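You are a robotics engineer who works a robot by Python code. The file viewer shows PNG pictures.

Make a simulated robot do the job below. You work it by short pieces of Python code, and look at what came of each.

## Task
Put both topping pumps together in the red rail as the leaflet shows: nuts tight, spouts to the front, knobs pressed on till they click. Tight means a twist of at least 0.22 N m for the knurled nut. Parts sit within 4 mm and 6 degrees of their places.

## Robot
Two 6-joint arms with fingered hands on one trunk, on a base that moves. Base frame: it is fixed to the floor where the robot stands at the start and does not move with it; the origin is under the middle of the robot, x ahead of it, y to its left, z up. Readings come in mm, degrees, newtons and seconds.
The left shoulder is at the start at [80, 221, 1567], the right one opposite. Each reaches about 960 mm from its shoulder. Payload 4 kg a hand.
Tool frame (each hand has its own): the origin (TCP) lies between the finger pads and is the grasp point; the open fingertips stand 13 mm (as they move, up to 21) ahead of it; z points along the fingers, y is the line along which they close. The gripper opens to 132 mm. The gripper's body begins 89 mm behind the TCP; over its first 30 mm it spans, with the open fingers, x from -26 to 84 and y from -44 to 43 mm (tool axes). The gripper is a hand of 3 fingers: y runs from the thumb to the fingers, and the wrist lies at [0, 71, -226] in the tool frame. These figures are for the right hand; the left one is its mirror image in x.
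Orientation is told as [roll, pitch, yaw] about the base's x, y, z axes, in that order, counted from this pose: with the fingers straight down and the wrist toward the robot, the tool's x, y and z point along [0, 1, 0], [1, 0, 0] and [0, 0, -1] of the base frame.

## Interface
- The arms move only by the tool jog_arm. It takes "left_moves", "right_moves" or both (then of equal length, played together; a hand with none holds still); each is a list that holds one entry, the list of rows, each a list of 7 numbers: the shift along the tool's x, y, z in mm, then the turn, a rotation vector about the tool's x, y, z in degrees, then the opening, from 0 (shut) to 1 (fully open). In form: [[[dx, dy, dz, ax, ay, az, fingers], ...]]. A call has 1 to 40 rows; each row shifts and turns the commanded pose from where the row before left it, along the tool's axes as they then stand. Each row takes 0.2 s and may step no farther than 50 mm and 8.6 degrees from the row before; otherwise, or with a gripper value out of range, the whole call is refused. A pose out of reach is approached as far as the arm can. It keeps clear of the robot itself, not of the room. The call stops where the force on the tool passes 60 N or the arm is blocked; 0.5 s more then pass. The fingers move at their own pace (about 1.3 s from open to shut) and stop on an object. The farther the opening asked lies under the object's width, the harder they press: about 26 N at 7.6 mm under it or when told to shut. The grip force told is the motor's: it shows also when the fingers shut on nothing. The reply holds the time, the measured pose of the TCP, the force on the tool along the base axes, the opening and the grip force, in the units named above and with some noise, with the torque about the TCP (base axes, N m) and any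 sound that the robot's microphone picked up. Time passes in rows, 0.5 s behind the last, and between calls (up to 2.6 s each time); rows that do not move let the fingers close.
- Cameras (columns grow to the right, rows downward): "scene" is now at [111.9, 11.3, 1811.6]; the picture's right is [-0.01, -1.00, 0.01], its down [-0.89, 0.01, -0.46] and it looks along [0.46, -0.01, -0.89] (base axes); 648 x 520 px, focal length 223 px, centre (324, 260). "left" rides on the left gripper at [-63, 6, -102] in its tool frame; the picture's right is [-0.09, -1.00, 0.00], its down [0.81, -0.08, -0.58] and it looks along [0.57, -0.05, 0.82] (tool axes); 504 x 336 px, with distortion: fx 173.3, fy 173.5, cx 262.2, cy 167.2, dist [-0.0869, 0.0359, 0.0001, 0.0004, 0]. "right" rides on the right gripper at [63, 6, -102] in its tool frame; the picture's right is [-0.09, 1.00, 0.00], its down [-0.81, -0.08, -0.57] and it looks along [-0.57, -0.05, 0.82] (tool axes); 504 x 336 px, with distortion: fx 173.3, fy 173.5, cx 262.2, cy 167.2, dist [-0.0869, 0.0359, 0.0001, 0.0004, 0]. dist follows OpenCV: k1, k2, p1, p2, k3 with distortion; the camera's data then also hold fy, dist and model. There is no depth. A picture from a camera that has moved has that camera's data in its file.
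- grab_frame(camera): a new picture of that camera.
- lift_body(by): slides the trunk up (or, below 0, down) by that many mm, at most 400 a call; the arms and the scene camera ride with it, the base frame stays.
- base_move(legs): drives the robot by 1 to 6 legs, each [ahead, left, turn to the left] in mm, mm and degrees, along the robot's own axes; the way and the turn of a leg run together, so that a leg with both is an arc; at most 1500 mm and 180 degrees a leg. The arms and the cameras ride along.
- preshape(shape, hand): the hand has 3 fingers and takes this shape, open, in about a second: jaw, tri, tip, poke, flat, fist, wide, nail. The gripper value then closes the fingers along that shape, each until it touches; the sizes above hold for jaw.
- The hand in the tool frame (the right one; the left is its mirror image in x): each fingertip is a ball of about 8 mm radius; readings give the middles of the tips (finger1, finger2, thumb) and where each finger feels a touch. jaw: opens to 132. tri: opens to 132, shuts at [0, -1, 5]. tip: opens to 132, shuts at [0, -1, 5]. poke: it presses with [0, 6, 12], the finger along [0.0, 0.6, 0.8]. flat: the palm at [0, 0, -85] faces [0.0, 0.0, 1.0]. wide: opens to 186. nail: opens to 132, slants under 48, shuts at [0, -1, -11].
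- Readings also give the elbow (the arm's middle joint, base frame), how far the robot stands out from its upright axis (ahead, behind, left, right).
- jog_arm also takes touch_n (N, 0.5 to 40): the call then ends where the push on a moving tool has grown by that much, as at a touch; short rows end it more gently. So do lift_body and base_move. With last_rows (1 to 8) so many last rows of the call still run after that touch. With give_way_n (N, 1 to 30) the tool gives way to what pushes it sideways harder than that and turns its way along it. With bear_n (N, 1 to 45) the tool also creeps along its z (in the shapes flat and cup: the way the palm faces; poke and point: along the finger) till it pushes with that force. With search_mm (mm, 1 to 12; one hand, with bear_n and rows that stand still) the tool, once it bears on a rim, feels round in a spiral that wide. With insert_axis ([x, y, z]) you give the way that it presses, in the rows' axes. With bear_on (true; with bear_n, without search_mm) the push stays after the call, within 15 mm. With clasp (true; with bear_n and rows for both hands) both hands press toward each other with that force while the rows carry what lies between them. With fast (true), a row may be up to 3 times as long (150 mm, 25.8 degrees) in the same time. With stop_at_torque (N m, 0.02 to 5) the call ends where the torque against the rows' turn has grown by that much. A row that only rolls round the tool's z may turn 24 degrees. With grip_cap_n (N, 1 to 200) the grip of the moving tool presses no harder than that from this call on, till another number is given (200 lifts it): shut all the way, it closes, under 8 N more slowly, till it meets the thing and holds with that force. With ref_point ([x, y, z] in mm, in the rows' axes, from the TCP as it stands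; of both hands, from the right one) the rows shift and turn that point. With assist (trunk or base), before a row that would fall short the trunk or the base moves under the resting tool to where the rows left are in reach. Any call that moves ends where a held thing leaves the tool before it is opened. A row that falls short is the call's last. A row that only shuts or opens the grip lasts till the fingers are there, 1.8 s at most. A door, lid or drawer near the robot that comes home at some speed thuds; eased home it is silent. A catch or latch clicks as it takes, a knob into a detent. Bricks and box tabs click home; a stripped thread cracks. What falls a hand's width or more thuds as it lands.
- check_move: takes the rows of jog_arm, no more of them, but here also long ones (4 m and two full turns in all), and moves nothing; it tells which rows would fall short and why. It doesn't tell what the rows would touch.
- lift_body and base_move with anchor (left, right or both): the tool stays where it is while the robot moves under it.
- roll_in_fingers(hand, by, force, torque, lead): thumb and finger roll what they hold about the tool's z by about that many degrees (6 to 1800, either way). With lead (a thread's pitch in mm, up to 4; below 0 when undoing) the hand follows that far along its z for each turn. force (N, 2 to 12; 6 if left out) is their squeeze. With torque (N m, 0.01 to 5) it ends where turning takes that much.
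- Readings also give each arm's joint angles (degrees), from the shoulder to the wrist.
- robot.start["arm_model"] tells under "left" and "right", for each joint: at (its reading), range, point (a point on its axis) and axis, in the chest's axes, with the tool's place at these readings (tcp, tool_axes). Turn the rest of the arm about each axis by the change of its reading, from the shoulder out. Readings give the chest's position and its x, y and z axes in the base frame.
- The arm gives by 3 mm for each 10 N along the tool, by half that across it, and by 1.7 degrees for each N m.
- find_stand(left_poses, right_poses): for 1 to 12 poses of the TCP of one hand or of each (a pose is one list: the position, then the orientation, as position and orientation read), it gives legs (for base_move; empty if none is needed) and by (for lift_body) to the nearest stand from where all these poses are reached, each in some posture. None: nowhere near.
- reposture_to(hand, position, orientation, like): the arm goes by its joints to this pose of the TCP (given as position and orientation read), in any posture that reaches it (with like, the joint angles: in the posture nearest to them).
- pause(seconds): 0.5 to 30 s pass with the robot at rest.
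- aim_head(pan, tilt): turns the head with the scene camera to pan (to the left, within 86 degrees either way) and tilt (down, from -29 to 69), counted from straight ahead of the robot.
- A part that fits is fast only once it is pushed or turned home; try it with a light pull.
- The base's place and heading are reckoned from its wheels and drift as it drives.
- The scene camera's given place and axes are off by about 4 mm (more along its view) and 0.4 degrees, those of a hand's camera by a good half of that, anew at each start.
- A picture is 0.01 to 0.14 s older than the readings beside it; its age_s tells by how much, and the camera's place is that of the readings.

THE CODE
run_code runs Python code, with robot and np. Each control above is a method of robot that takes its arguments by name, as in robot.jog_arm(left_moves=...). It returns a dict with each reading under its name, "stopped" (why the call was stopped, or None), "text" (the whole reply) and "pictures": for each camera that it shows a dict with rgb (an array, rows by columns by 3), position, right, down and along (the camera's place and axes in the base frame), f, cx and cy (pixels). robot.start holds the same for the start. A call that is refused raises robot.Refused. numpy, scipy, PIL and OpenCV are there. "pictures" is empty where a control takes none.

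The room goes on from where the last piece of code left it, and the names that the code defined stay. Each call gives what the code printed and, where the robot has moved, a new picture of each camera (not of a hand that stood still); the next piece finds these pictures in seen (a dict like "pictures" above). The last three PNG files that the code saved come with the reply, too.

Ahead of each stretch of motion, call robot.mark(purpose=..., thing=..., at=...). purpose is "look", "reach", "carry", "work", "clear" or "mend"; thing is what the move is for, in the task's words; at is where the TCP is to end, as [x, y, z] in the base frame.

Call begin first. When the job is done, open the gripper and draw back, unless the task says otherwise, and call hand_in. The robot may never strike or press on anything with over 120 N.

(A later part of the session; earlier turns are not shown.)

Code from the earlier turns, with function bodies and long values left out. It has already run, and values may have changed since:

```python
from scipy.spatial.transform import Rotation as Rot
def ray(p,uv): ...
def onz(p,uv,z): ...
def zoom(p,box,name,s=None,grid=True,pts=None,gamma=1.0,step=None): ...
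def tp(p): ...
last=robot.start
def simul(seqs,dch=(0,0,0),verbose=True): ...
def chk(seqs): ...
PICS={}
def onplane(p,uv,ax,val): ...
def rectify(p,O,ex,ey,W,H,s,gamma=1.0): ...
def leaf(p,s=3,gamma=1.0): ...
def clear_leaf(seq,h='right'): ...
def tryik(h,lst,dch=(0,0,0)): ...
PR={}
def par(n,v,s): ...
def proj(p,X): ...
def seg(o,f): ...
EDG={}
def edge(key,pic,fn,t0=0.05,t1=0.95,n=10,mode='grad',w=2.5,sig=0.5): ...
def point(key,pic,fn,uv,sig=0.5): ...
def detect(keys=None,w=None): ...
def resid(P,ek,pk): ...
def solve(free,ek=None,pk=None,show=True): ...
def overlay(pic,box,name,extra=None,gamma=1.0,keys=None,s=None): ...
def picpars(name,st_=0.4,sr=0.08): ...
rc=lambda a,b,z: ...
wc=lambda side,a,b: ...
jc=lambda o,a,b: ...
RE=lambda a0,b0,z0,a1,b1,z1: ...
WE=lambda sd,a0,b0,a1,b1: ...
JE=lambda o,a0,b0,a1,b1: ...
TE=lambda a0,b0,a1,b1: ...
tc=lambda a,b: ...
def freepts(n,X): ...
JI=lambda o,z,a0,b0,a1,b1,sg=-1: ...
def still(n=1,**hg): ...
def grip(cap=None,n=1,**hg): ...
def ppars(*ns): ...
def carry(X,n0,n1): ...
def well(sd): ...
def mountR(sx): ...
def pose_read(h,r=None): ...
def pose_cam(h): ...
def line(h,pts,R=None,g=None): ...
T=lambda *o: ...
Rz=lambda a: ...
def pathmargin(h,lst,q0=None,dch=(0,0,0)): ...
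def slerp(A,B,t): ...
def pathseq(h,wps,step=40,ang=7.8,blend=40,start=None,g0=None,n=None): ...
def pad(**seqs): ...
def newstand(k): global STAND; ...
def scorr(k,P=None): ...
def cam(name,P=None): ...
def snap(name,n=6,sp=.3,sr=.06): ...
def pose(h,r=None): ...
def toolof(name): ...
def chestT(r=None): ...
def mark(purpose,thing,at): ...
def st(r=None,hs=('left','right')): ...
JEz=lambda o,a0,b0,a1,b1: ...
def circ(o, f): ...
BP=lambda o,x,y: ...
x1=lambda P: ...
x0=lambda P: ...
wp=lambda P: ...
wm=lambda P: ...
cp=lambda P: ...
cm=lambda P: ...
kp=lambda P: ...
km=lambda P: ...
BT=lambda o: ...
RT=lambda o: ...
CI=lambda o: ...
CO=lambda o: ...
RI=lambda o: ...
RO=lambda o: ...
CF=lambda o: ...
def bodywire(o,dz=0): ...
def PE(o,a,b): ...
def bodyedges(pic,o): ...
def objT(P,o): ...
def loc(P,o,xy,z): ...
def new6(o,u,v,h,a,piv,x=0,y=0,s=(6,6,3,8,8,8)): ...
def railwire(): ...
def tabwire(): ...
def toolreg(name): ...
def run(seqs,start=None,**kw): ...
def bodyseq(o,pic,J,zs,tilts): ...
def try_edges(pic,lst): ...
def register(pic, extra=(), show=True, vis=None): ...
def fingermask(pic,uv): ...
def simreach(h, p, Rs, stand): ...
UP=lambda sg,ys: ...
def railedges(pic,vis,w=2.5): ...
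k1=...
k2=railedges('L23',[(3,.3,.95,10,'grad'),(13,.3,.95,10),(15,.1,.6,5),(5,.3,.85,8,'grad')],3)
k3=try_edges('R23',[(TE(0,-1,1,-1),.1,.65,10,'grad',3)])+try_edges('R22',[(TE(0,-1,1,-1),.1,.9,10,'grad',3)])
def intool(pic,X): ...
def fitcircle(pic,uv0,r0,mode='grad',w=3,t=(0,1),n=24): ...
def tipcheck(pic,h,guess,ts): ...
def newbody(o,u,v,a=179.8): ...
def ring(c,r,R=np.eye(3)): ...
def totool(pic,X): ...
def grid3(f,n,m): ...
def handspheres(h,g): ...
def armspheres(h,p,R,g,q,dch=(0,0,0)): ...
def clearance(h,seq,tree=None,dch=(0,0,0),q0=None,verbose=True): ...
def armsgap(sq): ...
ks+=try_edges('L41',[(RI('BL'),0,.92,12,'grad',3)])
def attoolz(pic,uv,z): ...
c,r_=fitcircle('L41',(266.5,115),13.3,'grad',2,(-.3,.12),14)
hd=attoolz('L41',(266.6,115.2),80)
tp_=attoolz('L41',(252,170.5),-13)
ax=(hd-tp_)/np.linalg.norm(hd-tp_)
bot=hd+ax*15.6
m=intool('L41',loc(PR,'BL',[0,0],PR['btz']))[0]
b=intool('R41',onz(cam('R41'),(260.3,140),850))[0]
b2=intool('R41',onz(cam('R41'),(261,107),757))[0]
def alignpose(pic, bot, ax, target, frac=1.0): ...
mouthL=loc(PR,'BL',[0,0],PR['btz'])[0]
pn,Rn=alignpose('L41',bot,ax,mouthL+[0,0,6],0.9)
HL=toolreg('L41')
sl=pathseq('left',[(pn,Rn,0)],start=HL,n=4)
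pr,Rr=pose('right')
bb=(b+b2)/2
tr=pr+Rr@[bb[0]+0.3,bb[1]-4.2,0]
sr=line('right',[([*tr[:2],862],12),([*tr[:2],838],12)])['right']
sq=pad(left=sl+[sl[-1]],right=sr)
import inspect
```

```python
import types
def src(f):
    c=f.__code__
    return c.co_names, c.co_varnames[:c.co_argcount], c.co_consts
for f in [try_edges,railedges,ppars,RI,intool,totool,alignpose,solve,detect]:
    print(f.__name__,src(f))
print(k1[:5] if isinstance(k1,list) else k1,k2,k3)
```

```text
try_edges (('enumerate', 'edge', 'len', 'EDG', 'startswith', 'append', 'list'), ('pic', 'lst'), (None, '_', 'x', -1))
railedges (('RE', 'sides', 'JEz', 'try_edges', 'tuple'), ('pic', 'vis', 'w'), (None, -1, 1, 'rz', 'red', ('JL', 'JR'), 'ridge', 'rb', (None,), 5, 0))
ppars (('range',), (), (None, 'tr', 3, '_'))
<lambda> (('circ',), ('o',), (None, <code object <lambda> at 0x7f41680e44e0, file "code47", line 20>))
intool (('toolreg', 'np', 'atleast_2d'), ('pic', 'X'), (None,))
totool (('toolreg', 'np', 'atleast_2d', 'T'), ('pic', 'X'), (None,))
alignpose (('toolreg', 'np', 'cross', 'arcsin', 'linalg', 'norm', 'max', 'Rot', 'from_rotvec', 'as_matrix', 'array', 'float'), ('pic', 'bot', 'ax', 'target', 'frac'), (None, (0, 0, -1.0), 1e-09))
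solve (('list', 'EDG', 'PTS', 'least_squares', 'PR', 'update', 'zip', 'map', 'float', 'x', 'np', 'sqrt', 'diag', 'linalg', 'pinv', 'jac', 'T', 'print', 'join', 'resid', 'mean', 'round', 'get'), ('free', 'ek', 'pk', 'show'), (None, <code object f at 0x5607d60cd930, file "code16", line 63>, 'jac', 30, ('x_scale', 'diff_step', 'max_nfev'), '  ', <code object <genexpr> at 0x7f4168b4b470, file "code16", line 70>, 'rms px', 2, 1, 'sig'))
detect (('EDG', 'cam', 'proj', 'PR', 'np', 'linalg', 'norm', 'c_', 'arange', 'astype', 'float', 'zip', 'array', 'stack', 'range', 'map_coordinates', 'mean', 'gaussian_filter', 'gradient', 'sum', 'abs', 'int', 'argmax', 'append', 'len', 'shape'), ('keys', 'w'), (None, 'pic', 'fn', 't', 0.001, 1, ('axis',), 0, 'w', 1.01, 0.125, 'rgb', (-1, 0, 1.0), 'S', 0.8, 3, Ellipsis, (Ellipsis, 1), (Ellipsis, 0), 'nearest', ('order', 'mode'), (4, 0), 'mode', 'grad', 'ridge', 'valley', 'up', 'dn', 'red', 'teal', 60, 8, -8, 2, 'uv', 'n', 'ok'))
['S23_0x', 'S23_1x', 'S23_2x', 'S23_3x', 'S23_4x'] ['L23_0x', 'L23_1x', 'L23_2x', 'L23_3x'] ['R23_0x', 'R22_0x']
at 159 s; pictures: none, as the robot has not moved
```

```python
for k,e in EDG.items():
    if k.startswith('L41'): print(k,{a:(b if a in('mode','w','pic','sig') else None) for a,b in e.items()},len(e['t']),e['t'][[0,-1]])
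print({k:round(PR[k],2) for k in PR if k.startswith('L41') or k.startswith('L42')})
print(ppars('L42'))
```

```text
L41_0x {'pic': 'L41', 'fn': None, 't': None, 'mode': 'red', 'w': 3, 'sig': 0.5, 'uv': None, 'n': None, 'ok': None} 8 [0.02 0.4 ]
L41_1x {'pic': 'L41', 'fn': None, 't': None, 'mode': 'red', 'w': 3, 'sig': 0.5, 'uv': None, 'n': None, 'ok': None} 10 [0.05 0.95]
L41_2x {'pic': 'L41', 'fn': None, 't': None, 'mode': 'red', 'w': 3, 'sig': 0.5, 'uv': None, 'n': None, 'ok': None} 8 [0.02 0.3 ]
L41_3x {'pic': 'L41', 'fn': None, 't': None, 'mode': 'ridge', 'w': 3, 'sig': 0.5, 'uv': None, 'n': None, 'ok': None} 8 [0.15 0.85]
L41_4x {'pic': 'L41', 'fn': None, 't': None, 'mode': 'ridge', 'w': 3, 'sig': 0.5, 'uv': None, 'n': None, 'ok': None} 8 [0.15 0.85]
L41_5x {'pic': 'L41', 'fn': None, 't': None, 'mode': 'ridge', 'w': 3, 'sig': 0.5, 'uv': None, 'n': None, 'ok': None} 4 [0.1 0.3]
L41_6x {'pic': 'L41', 'fn': None, 't': None, 'mode': 'ridge', 'w': 3, 'sig': 0.5, 'uv': None, 'n': None, 'ok': None} 4 [0.15 0.35]
L41_7x {'pic': 'L41', 'fn': None, 't': None, 'mode': 'grad', 'w': 3, 'sig': 0.5, 'uv': None, 'n': None, 'ok': None} 12 [0.   0.92]
{'L41_t0': 1.98, 'L41_r0': -0.09, 'L41_t1': 0.62, 'L41_r1': -0.11, 'L41_t2': -0.69, 'L41_r2': -0.12, 'L42_t0': 0.0, 'L42_r0': 0.0, 'L42_t1': 0.0, 'L42_r1': 0.0, 'L42_t2': 0.0, 'L42_r2': 0.0}
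['L42_t0', 'L42_t1', 'L42_t2', 'L42_r0', 'L42_r1', 'L42_r2']
at 159 s; pictures: none, as the robot has not moved
```

```python
for k in ppars('L42'): PR[k]=PR[k.replace('L42','L41')]
ks=railedges('L42',[(0,.02,.4,8),(3,.05,.95,10),(2,.02,.3,8),(4,.15,.85,8),(6,.15,.85,8),(5,.1,.3,4)],3)
ks=ks+try_edges('L42',[(RI('BL'),0,.92,12,'grad',2)])
for it in range(3):
    detect(ks,w=3 if it==0 else 2); solve(ppars('L42'),ks,[],show=(it==2))
mouthL=loc(PR,'BL',[0,0],PR['btz'])
print(mouthL, intool('L42',bot), intool('L42',bot+ax*10)-intool('L42',bot))
print(toolreg('L42'))
hdring=intool('L42',ring(bot-ax*16,14.2)); b0=intool('L42',ring(bot,14.2))
overlay('L42',(180,40,360,200),'a.png',extra=[hdring,ring(mouthL,15),ring(mouthL,18)],keys=ks)
```

```text
rms px {}
[[660.36 -30.53 884.44]] [[-263.69  550.82  931.99]] [[ 1.6   2.02 -9.66]]
(array([664.25, -27.28, 985.91]), array([[ 0.26, -0.96, -0.08],
       [-0.96, -0.25, -0.1 ],
       [ 0.08,  0.1 , -0.99]]))
at 159 s; pictures: a.png
```

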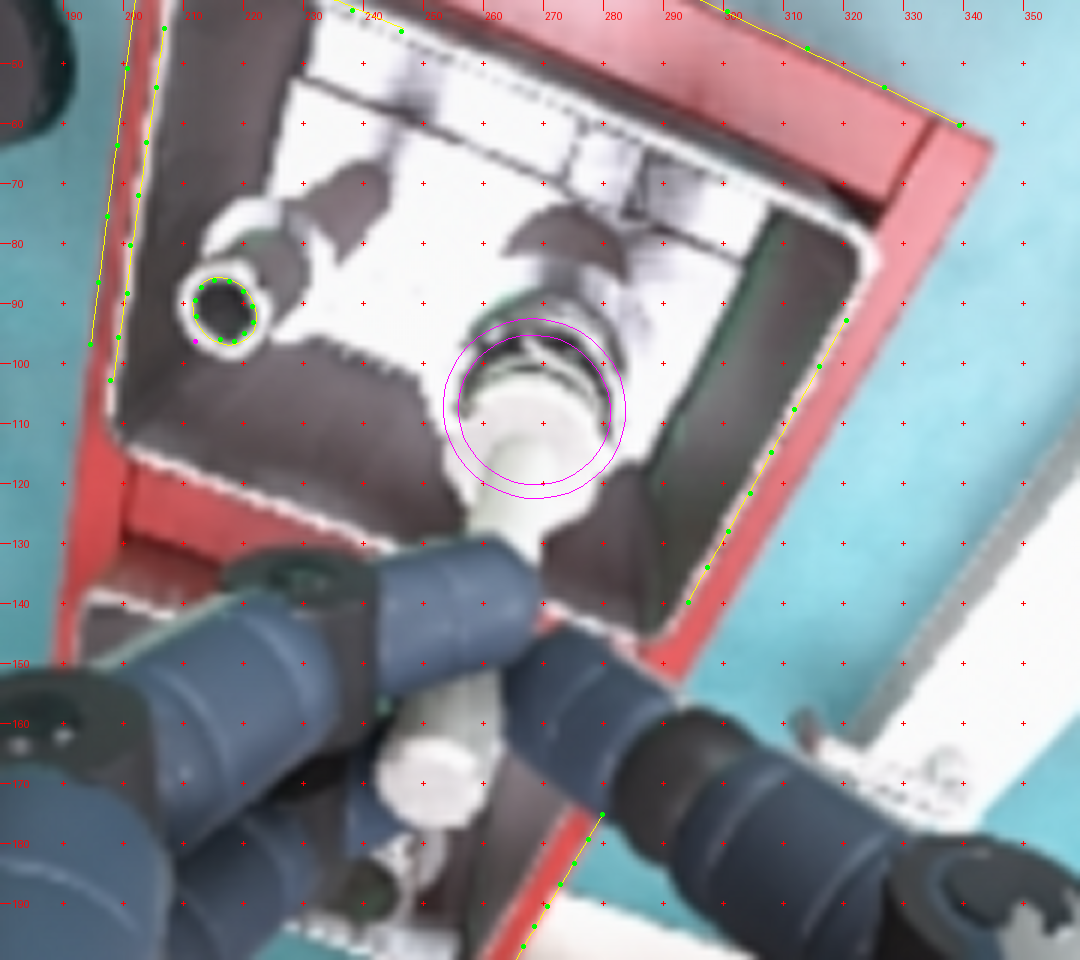

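```python
print({k:round(PR[k],2) for k in ppars('L42')})
print(mouthL, totool('L42',bot), totool('L42',bot+ax*10)-totool('L42',bot))
print('mouth in tool',intool('L42',mouthL))
print(alignpose('L42',bot,ax,mouthL[0]+[0,0,6]))
hdring=totool('L42',ring(bot-ax*16,14.2)); b0=totool('L42',ring(bot,14.2))
overlay('L42',(230,80,310,160),'a.png',extra=[hdring,b0,ring(mouthL[0],15),ring(mouthL[0],18)],keys=[],gamma=2.5)
```

```text
{'L42_t0': 3.18, 'L42_t1': 1.84, 'L42_t2': -0.36, 'L42_r0': -0.15, 'L42_r1': -0.19, 'L42_r2': -0.07}
[[660.36 -30.53 884.44]] [[660.25 -30.51 890.33]] [[  0.1    0.06 -10.  ]]
mouth in tool [[ -5.57  -5.43 101.3 ]]
(array([665.3 , -26.7 , 985.95]), array([[ 0.26, -0.96, -0.09],
       [-0.96, -0.25, -0.1 ],
       [ 0.08,  0.11, -0.99]]))
at 159 s; pictures: a.png
```

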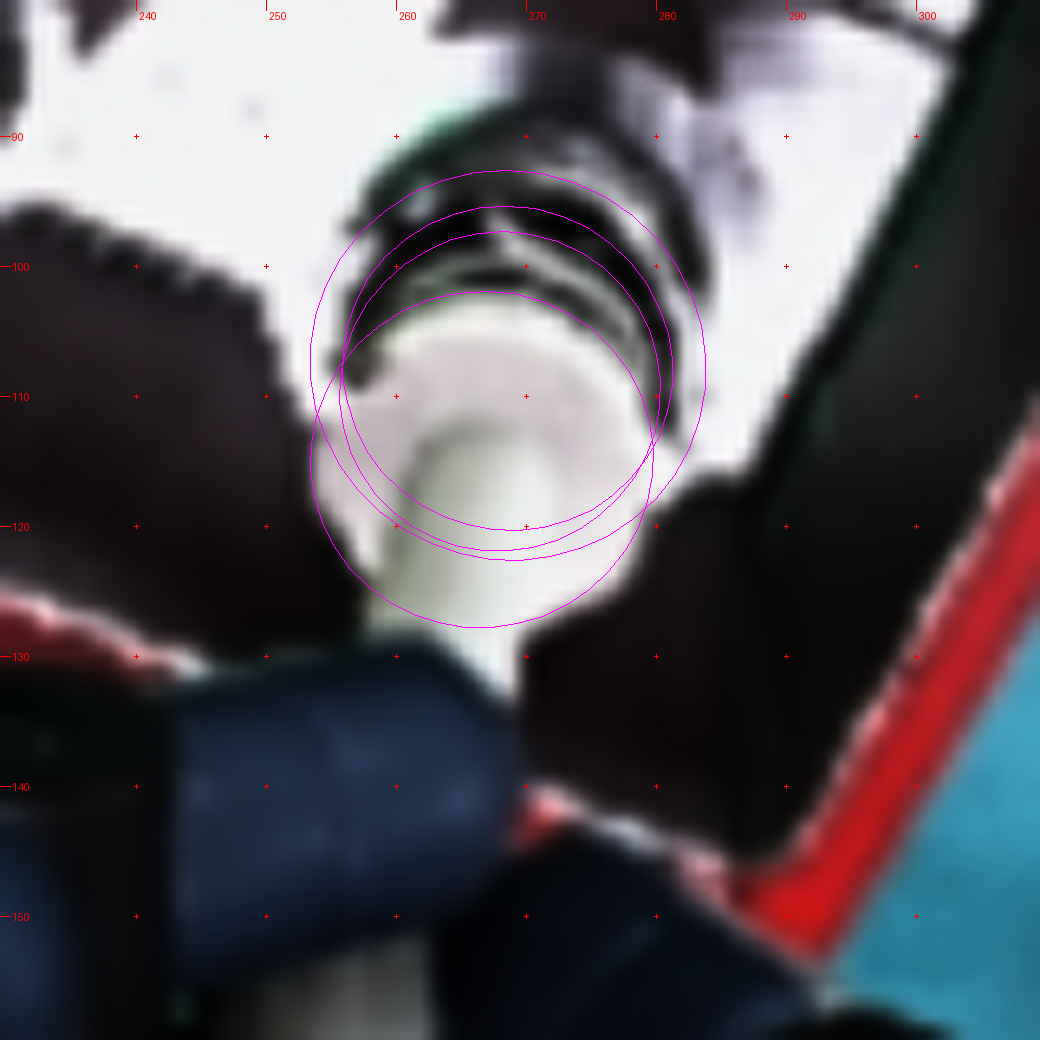

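```python
pl,Rl=pose('left'); pr,Rr=pose('right')
sl=line('left',[(pl+[0,0,-12],3),(pl+[0,0,-53],5)])
sr=[(pr,Rr,0.0)]*3
print(type(sl),len(sl),sl[0])
```

```text
Traceback (most recent call last):
  File "code99", line 5, in <module>
    print(type(sl),len(sl),sl[0])
                           ~~^^^
KeyError: 0
at 159 s; pictures: none, as the robot has not moved
```

```python
print(sl.keys(), len(sl['left']), sl['left'][0])
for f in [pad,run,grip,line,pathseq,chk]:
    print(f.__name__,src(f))
```

```text
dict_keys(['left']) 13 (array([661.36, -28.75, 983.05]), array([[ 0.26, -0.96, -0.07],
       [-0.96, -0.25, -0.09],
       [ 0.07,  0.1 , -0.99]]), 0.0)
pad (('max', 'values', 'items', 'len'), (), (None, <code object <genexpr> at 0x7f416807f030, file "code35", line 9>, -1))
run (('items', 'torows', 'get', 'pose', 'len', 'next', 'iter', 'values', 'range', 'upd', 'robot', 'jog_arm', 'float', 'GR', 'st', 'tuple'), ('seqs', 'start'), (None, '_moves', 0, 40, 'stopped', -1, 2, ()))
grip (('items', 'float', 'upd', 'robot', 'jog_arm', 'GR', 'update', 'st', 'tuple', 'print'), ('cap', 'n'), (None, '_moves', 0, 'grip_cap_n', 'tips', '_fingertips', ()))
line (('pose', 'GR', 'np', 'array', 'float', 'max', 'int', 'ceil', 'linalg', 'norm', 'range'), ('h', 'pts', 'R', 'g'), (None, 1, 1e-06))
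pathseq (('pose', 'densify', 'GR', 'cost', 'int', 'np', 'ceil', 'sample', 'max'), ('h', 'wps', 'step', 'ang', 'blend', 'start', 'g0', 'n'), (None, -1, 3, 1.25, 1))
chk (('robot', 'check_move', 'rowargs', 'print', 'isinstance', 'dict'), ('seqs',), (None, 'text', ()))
at 159 s; pictures: none, as the robot has not moved
```

```python
sq=pad(left=sl['left'],right=[(pr,Rr,0.0)]*3)
mark('carry','piston into left barrel',pl+[0,0,-53])
r=run(sq,touch_n=3,grip_cap_n=7)
print(last['text'])
snap('L43');snap('R43')
zoom(PICS['L43'],(180,40,360,200),'a.png');zoom(PICS['R43'],(200,70,340,200),'b.png')
```

```text
left p [663.4 -28.3 933.9] rpy [   4.2   -5.3 -165.2] F [ 0.5 -0.1 -0.4] T [ 0.02  0.02 -0.01] w 0.8 gf 7.0 q [-25, -13, 0, 133, -19, -90, -144] touch [[-6.6, 4.2, 4.1], [5.7, 8.5, 5.1], [-0.4, 0.2, 3.8]]
right p [ 953.  -309.   838.3] rpy [ -0.2   0.  122. ] F [-0.4 -0.1 -0.2] T [-0.   -0.01  0.04] w 0.3 gf 5.3 q [-11, 30, 0, 63, -38, -78, -108] touch [[4.9, 7.6, 3.8], [-6.4, 10.9, 5.8], [-0.3, 2.4, 4.0]]
t 161.7 stopped None chest z 1401.7
t: 161.7
left_position: [644.9, 159.4, 933.0]
left_orientation: [4.1, -5.3, -148.8]
left_force: [0.5, 0.0, -0.4]
left_torque: [0.01, 0.02, -0.01]
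left_grip_width: 0.8
left_gripper_force: 7.0
left_shape: tri
left_fingertips: [[-11.8, 5.0, 4.0], [11.4, 9.1, 6.4], [0.2, -5.7, 3.4]]
left_touch: [[-6.6, 4.2, 4.1], [5.7, 8.5, 5.1], [-0.4, 0.2, 3.8]]
left_joint angles: [-24.7, -12.6, 0.0, 133.1, -18.8, -89.8, -143.9]
left_elbow: [267.6, 190.7, 1024.9]
right_position: [1002.3, -26.3, 839.1]
right_orientation: [-0.1, 0.1, 138.3]
right_force: [-0.4, -0.2, -0.2]
right_torque: [0.0, -0.01, 0.04]
right_grip_width: 0.3
right_gripper_force: 5.3
right_shape: jaw
right_fingertips: [[11.9, 7.4, 4.3], [-12.2, 14.1, 5.4], [0.1, -3.7, 4.2]]
right_touch: [[4.9, 7.6, 3.8], [-6.4, 10.9, 5.8], [-0.3, 2.4, 4.0]]
right_joint angles: [-10.9, 29.5, 0.0, 63.4, -38.0, -78.4, -107.6]
right_elbow: [633.2, -139.4, 1093.3]
left joints allow a turn about the tool's z of: [20.0, -40.0]
right joints allow a turn about the tool's z of: [50.0, -50.0]
trunk travel left (down, up): [-653.0, 187.0]
robot x, y, heading: [296.3, -50.4, 16.7]
stands out: [723.0, 290.0, 315.0, 305.0]
chest position: [315.5, -47.5, 1401.7]
chest axes: [[0.9586, 0.2845, -0.0132], [-0.2846, 0.9587, 0.0003], [0.0127, 0.0034, 0.9999]]
head pan, tilt: [-0.8, 62.2]
at 162 s; pictures: scene, right, left, a.png, b.png
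```

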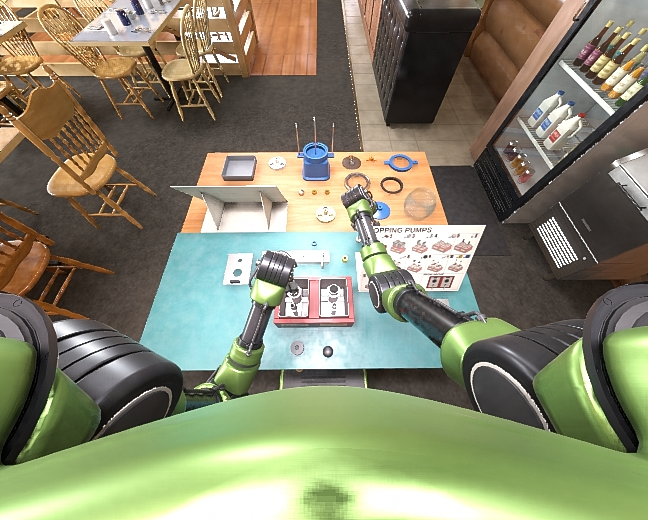

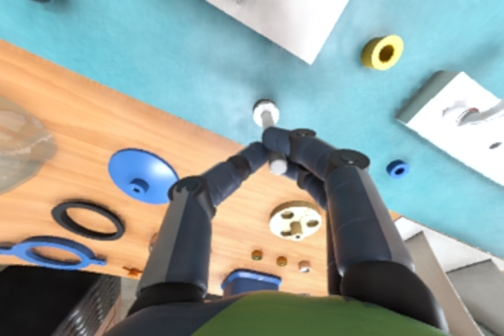

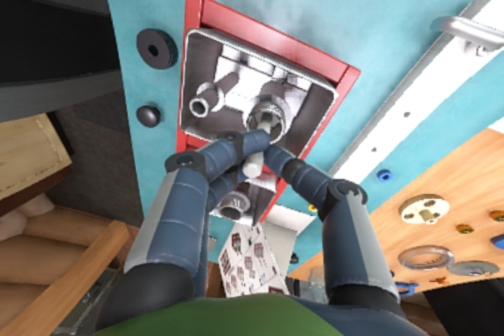

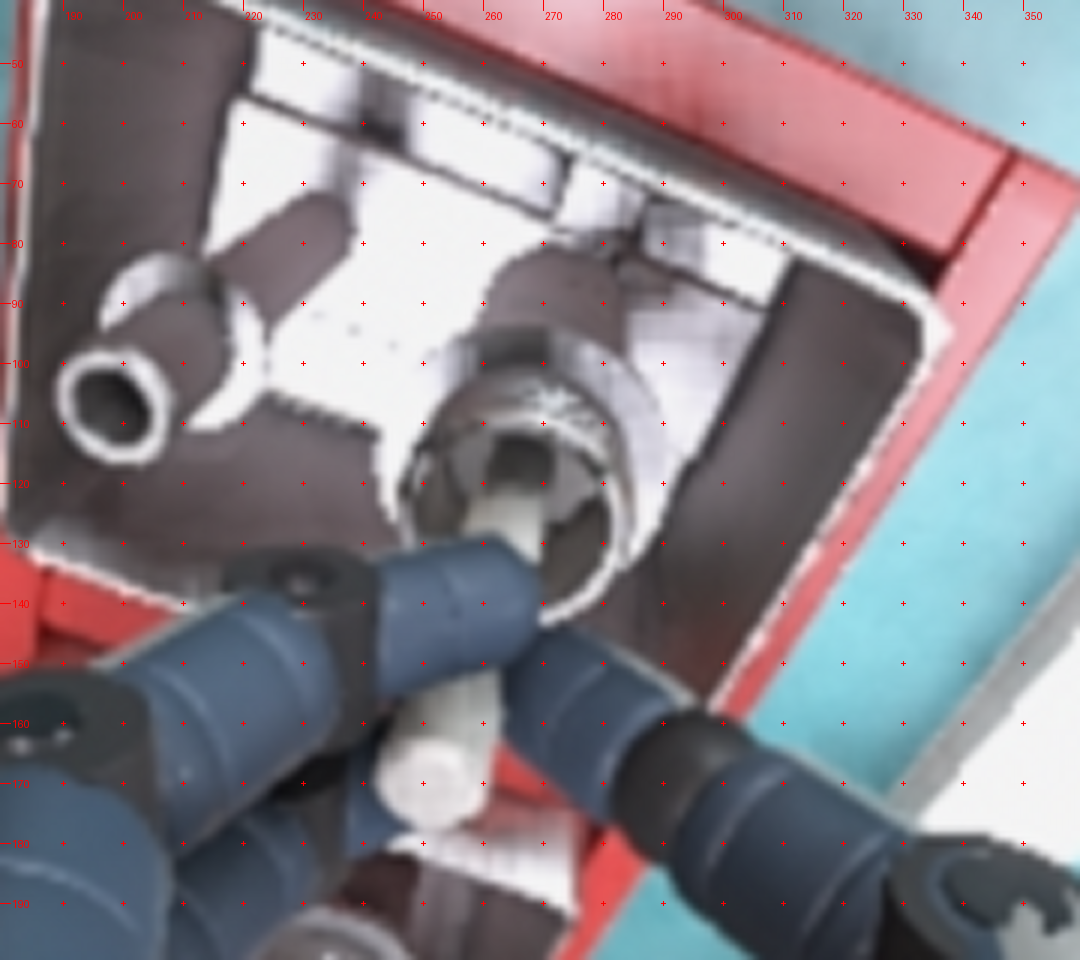

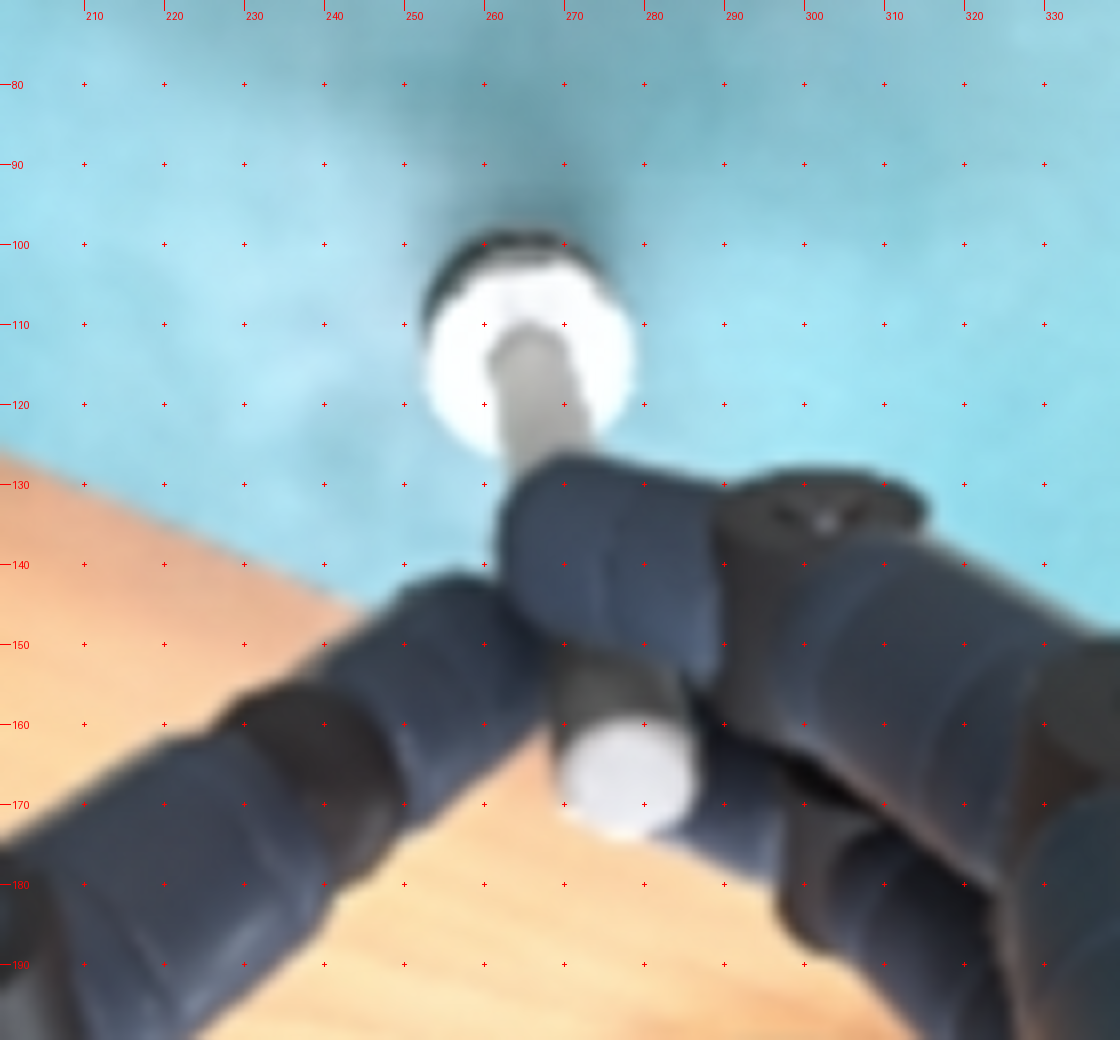

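```python
snap('S43')
c=np.array([800,236,750.])
for n in PICS:
    C=cam(n); uv=proj(C,c[None])[0]; d=np.linalg.norm(C['position']-c) if 'position' in C else None
    H_,W_=PICS[n]['rgb'].shape[:2]
    if 0<uv[0]<W_ and 0<uv[1]<H_ and (c-C['position'])@C['along']>0: print(n,uv.round(0),round(d))
```

```text
S0 [238. 254.] 1284
S1 [251. 263.] 1233
S2 [251. 263.] 1234
L2 [245. 142.] 436
L5 [252. 189.] 362
S5 [251. 262.] 1234
L6 [250. 213.] 314
L7 [250. 213.] 314
L8 [371. 178.] 461
L9 [396. 207.] 411
L10 [397. 167.] 449
L11 [307. 181.] 382
S11 [287. 262.] 1190
R13 [459. 155.] 555
S13 [287. 262.] 1190
R14 [464. 159.] 550
S14 [287. 262.] 1190
S16 [287. 262.] 1190
L18 [385. 143.] 481
S18 [287. 262.] 1189
L19 [438. 181.] 394
S19 [286. 261.] 1170
R20 [378. 192.] 597
S20 [286. 261.] 1170
R21 [407. 234.] 532
S22 [247. 282.] 1170
S23 [237. 270.] 1046
R33 [211. 205.] 467
L33 [321.  88.] 321
R34 [203. 220.] 439
R35 [203. 220.] 439
R39 [269. 241.] 579
R40 [268. 258.] 558
S43 [237. 270.] 1044
at 162 s; pictures: none, as the robot has not moved
```

```python
zoom(PICS['L6'],(190,160,310,270),'a.png')
zoom(PICS['L33'],(240,10,400,160),'b.png')
zoom(PICS['L11'],(250,130,360,230),'c.png')
```

```text
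at 162 s; pictures: a.png, b.png, c.png
```

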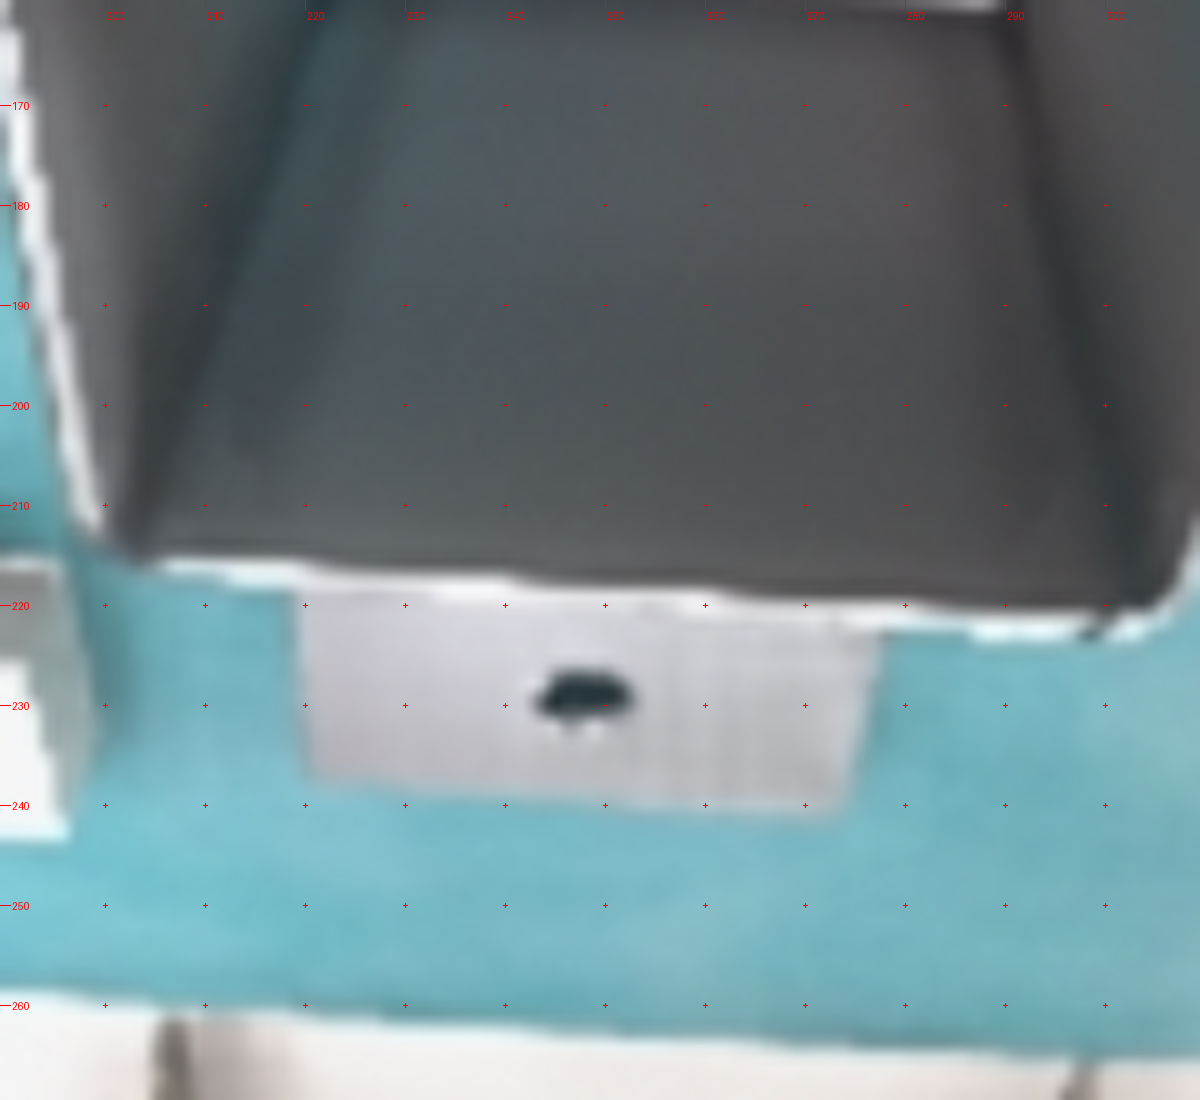

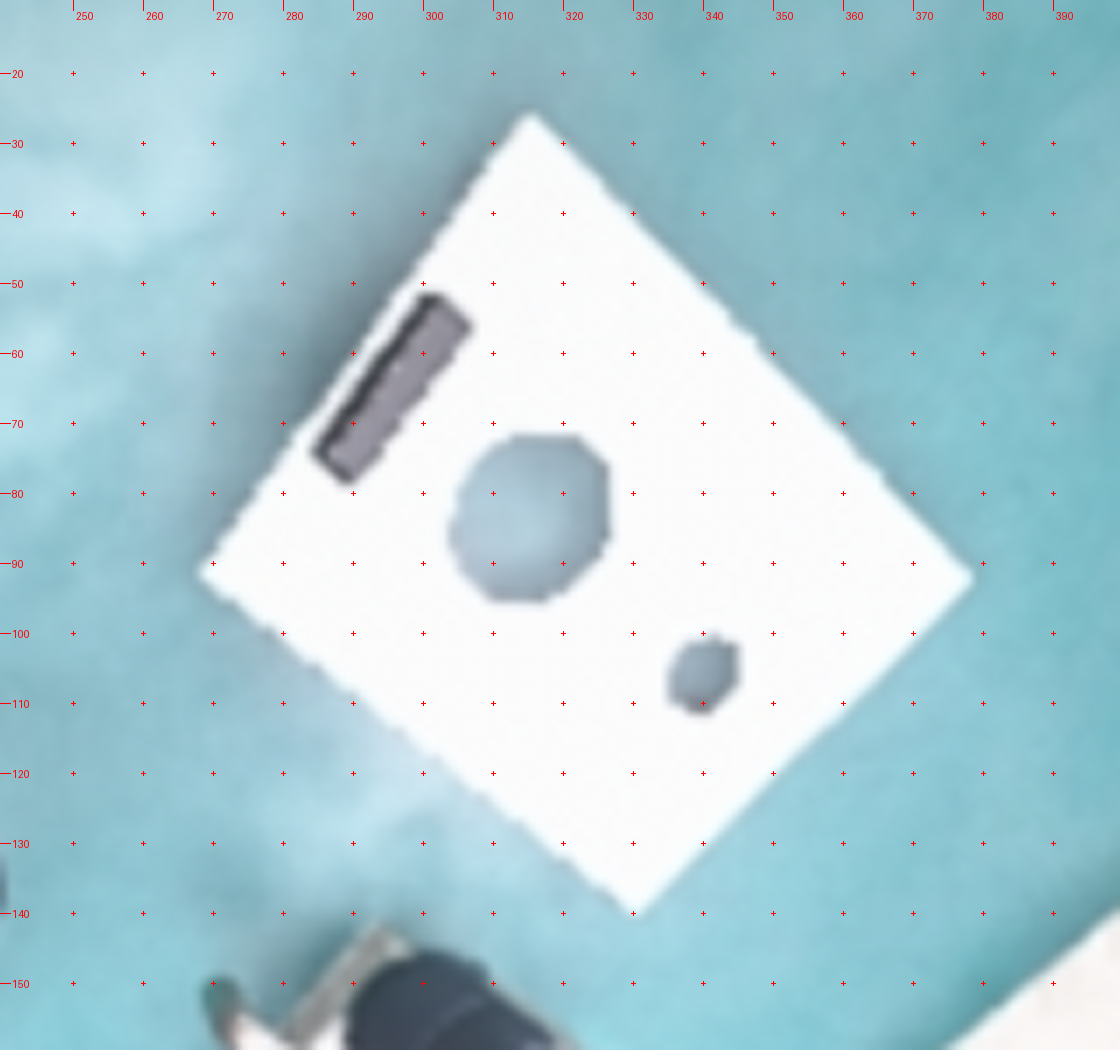

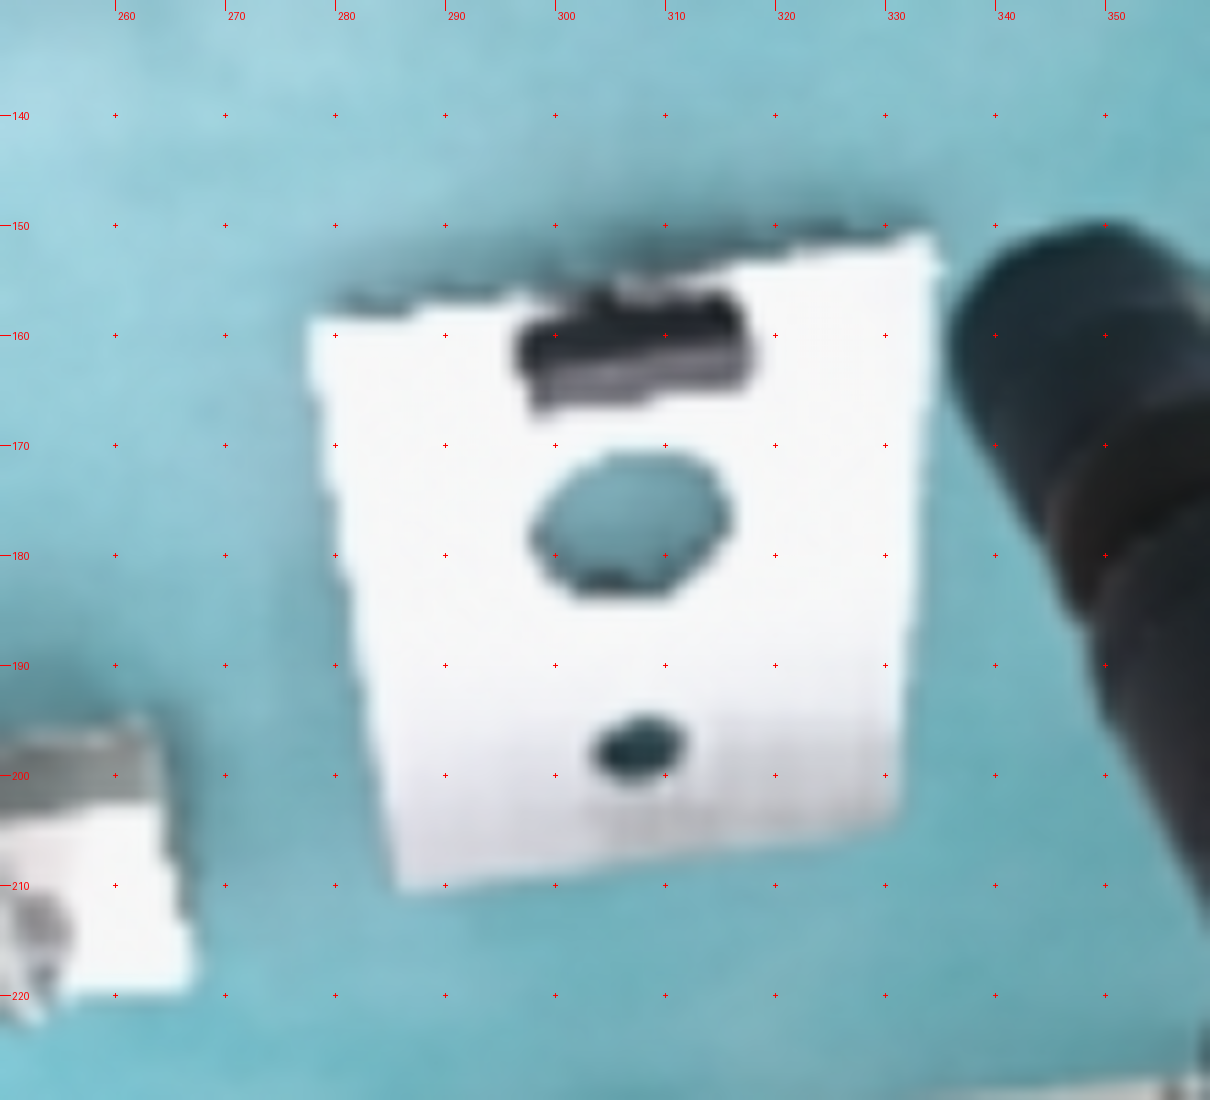

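```python
pairs={'nearL':(('L33',(315,25)),('L11',(334.5,150.5))),'nearR':(('L33',(267.7,91.3)),('L11',(277.3,158.3))),
'farL':(('L33',(379,92)),('L11',(331.3,204.3))),'farR':(('L33',(330.3,140.7)),('L11',(285.6,210.7))),
'big':(('L33',(315.3,83.7)),('L11',(307,177.3))),'small':(('L33',(340.2,106)),('L11',(307.5,197.7))),
'h_top_farL':(('L33',(307.2,56.2)),('L11',(317.8,164.8))),'h_top_farR':(('L33',(289,79)),('L11',(297.7,167.2))),
'h_top_nearL':(('L33',(302.3,52)),('L11',(318,160.5))),'h_top_nearR':(('L33',(285,75.5)),('L11',(297,163))),
'h_bot_nearL':(('L33',(300,51)),('L11',(316.3,155.8))),'h_bot_nearR':(('L33',(283.7,74)),('L11',(296.3,158.7)))}
for k,v in pairs.items():
    print(k,T(*v), onz(cam('L33'),v[0][1],750).round(1), onz(cam('L11'),v[1][1],750).round(1))
```

```text
nearL (array([733.33, 289.63, 753.72]), [0.12785199476736558, 0.12785199476744116]) [733.8 290.6 750. ] [735.7 290.8 750. ]
nearR (array([732.4 , 180.62, 750.71]), [0.07690493328342694, 0.07690493328354657]) [732.5 180.6 750. ] [732.9 180.5 750. ]
farL (array([883.28, 290.06, 751.43]), [0.1844781503047439, 0.184478150304706]) [884.1 290.6 750. ] [885.  290.4 750. ]
farR (array([881.64, 179.57, 753.57]), [0.1785610651072023, 0.17856106510733563]) [884.  178.9 750. ] [885.7 179.7 750. ]
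big (array([786.33, 234.83, 755.54]), [0.1568696021481995, 0.1568696021482093]) [788.  235.2 750. ] [790.9 235.6 750. ]
small (array([846.33, 234.27, 754.63]), [0.7040181329853745, 0.7040181329853897]) [848.5 235.2 750. ] [851.3 234.4 750. ]
h_top_farL (array([746.73, 253.26, 772.38]), [0.3327677689490014, 0.332767768948925]) [750.9 256.2 750. ] [763.  258.6 750. ]
h_top_farR (array([744.89, 215.75, 772.79]), [0.15824539020510675, 0.15824539020515432]) [749.  215.5 750. ] [761.4 218.1 750. ]
h_top_nearL (array([737.81, 253.5 , 771.67]), [0.07693097170657834, 0.07693097170665318]) [741.2 255.9 750. ] [752.8 259.1 750. ]
h_top_nearR (array([737.71, 215.75, 769.21]), [0.3400622999919035, 0.3400622999918688]) [740.6 215.8 750. ] [750.9 217.5 750. ]
h_bot_nearL (array([736.54, 254.11, 757.18]), [0.036312364535260336, 0.03631236453533754]) [737.6 254.9 750. ] [741.2 255.9 750. ]
h_bot_nearR (array([736.7 , 216.32, 756.07]), [0.025468086655596096, 0.025468086655666685]) [737.6 216.2 750. ] [740.6 216.9 750. ]
at 162 s; pictures: none, as the robot has not moved
```

```python
c=np.array([585,-595,750.])
for n in PICS:
    C=cam(n); uv=proj(C,c[None])[0]; d=np.linalg.norm(C['position']-c)
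    H_,W_=PICS[n]['rgb'].shape[:2]
    if n[0]!='S' and -30<uv[0]<W_+30 and -30<uv[1]<H_ and (c-C['position'])@C['along']>0: print(n,uv.round(0),round(d),C['position'].round(0))
```

```text
R1 [205.  43.] 349 [ 679. -615. 1085.]
R5 [191. 160.] 348 [ 424. -447. 1020.]
R6 [167. 187.] 295 [ 427. -435.  941.]
R7 [167. 186.] 295 [ 428. -436.  943.]
R8 [167. 186.] 296 [ 428. -436.  943.]
R10 [171. 162.] 338 [ 428. -426.  997.]
R11 [171. 162.] 338 [ 428. -426.  997.]
R12 [327. 197.] 305 [ 495. -385.  952.]
L12 [309. 288.] 869 [ 488.  222. 1029.]
R13 [-4. 76.] 525 [ 579. -170. 1058.]
L13 [309. 288.] 871 [ 488.  224. 1028.]
R14 [-14.  80.] 518 [ 575. -170. 1045.]
L14 [309. 287.] 871 [ 489.  225. 1029.]
L15 [309. 287.] 872 [ 488.  225. 1029.]
R16 [218. 179.] 286 [ 595. -406.  965.]
L16 [316. 308.] 849 [489. 221. 966.]
R17 [218. 181.] 286 [ 592. -406.  965.]
L17 [317. 309.] 848 [490. 220. 965.]
R18 [218. 181.] 286 [ 592. -407.  965.]
L20 [131. 237.] 846 [ 767.  149. 1109.]
L22 [130. 238.] 846 [ 767.  146. 1114.]
R22 [322.  85.] 399 [ 515. -709. 1126.]
L23 [114. 285.] 792 [767. 145. 966.]
R23 [354. 103.] 266 [ 516. -709.  980.]
R24 [374. 119.] 222 [ 515. -708.  927.]
R25 [392. 128.] 203 [ 514. -711.  900.]
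R26 [392. 129.] 203 [ 514. -712.  900.]
L27 [100. 232.] 668 [ 617.   17. 1017.]
L28 [ 97. 237.] 661 [ 615.   14. 1004.]
L31 [185. 240.] 553 [ 639. -114. 1017.]
L32 [183. 244.] 545 [ 639. -115. 1003.]
L33 [107. 258.] 877 [ 694.  221. 1052.]
R36 [407.  53.] 219 [ 574. -722.  928.]
R37 [433.  52.] 198 [ 574. -722.  902.]
R38 [433.  52.] 198 [ 574. -722.  902.]
L39 [150. 243.] 783 [ 707.   98. 1094.]
L41 [188. 241.] 718 [ 640.   32. 1097.]
L42 [199. 227.] 723 [ 650.   42. 1085.]
L43 [193. 240.] 699 [ 648.   40. 1034.]
at 162 s; pictures: none, as the robot has not moved
```

```python
zoom(PICS['R26'],(310,20,490,220),'a.png')
zoom(PICS['R7'],(100,130,240,240),'b.png')
zoom(PICS['R16'],(150,130,290,230),'c.png')
```

```text
at 162 s; pictures: a.png, b.png, c.png
```

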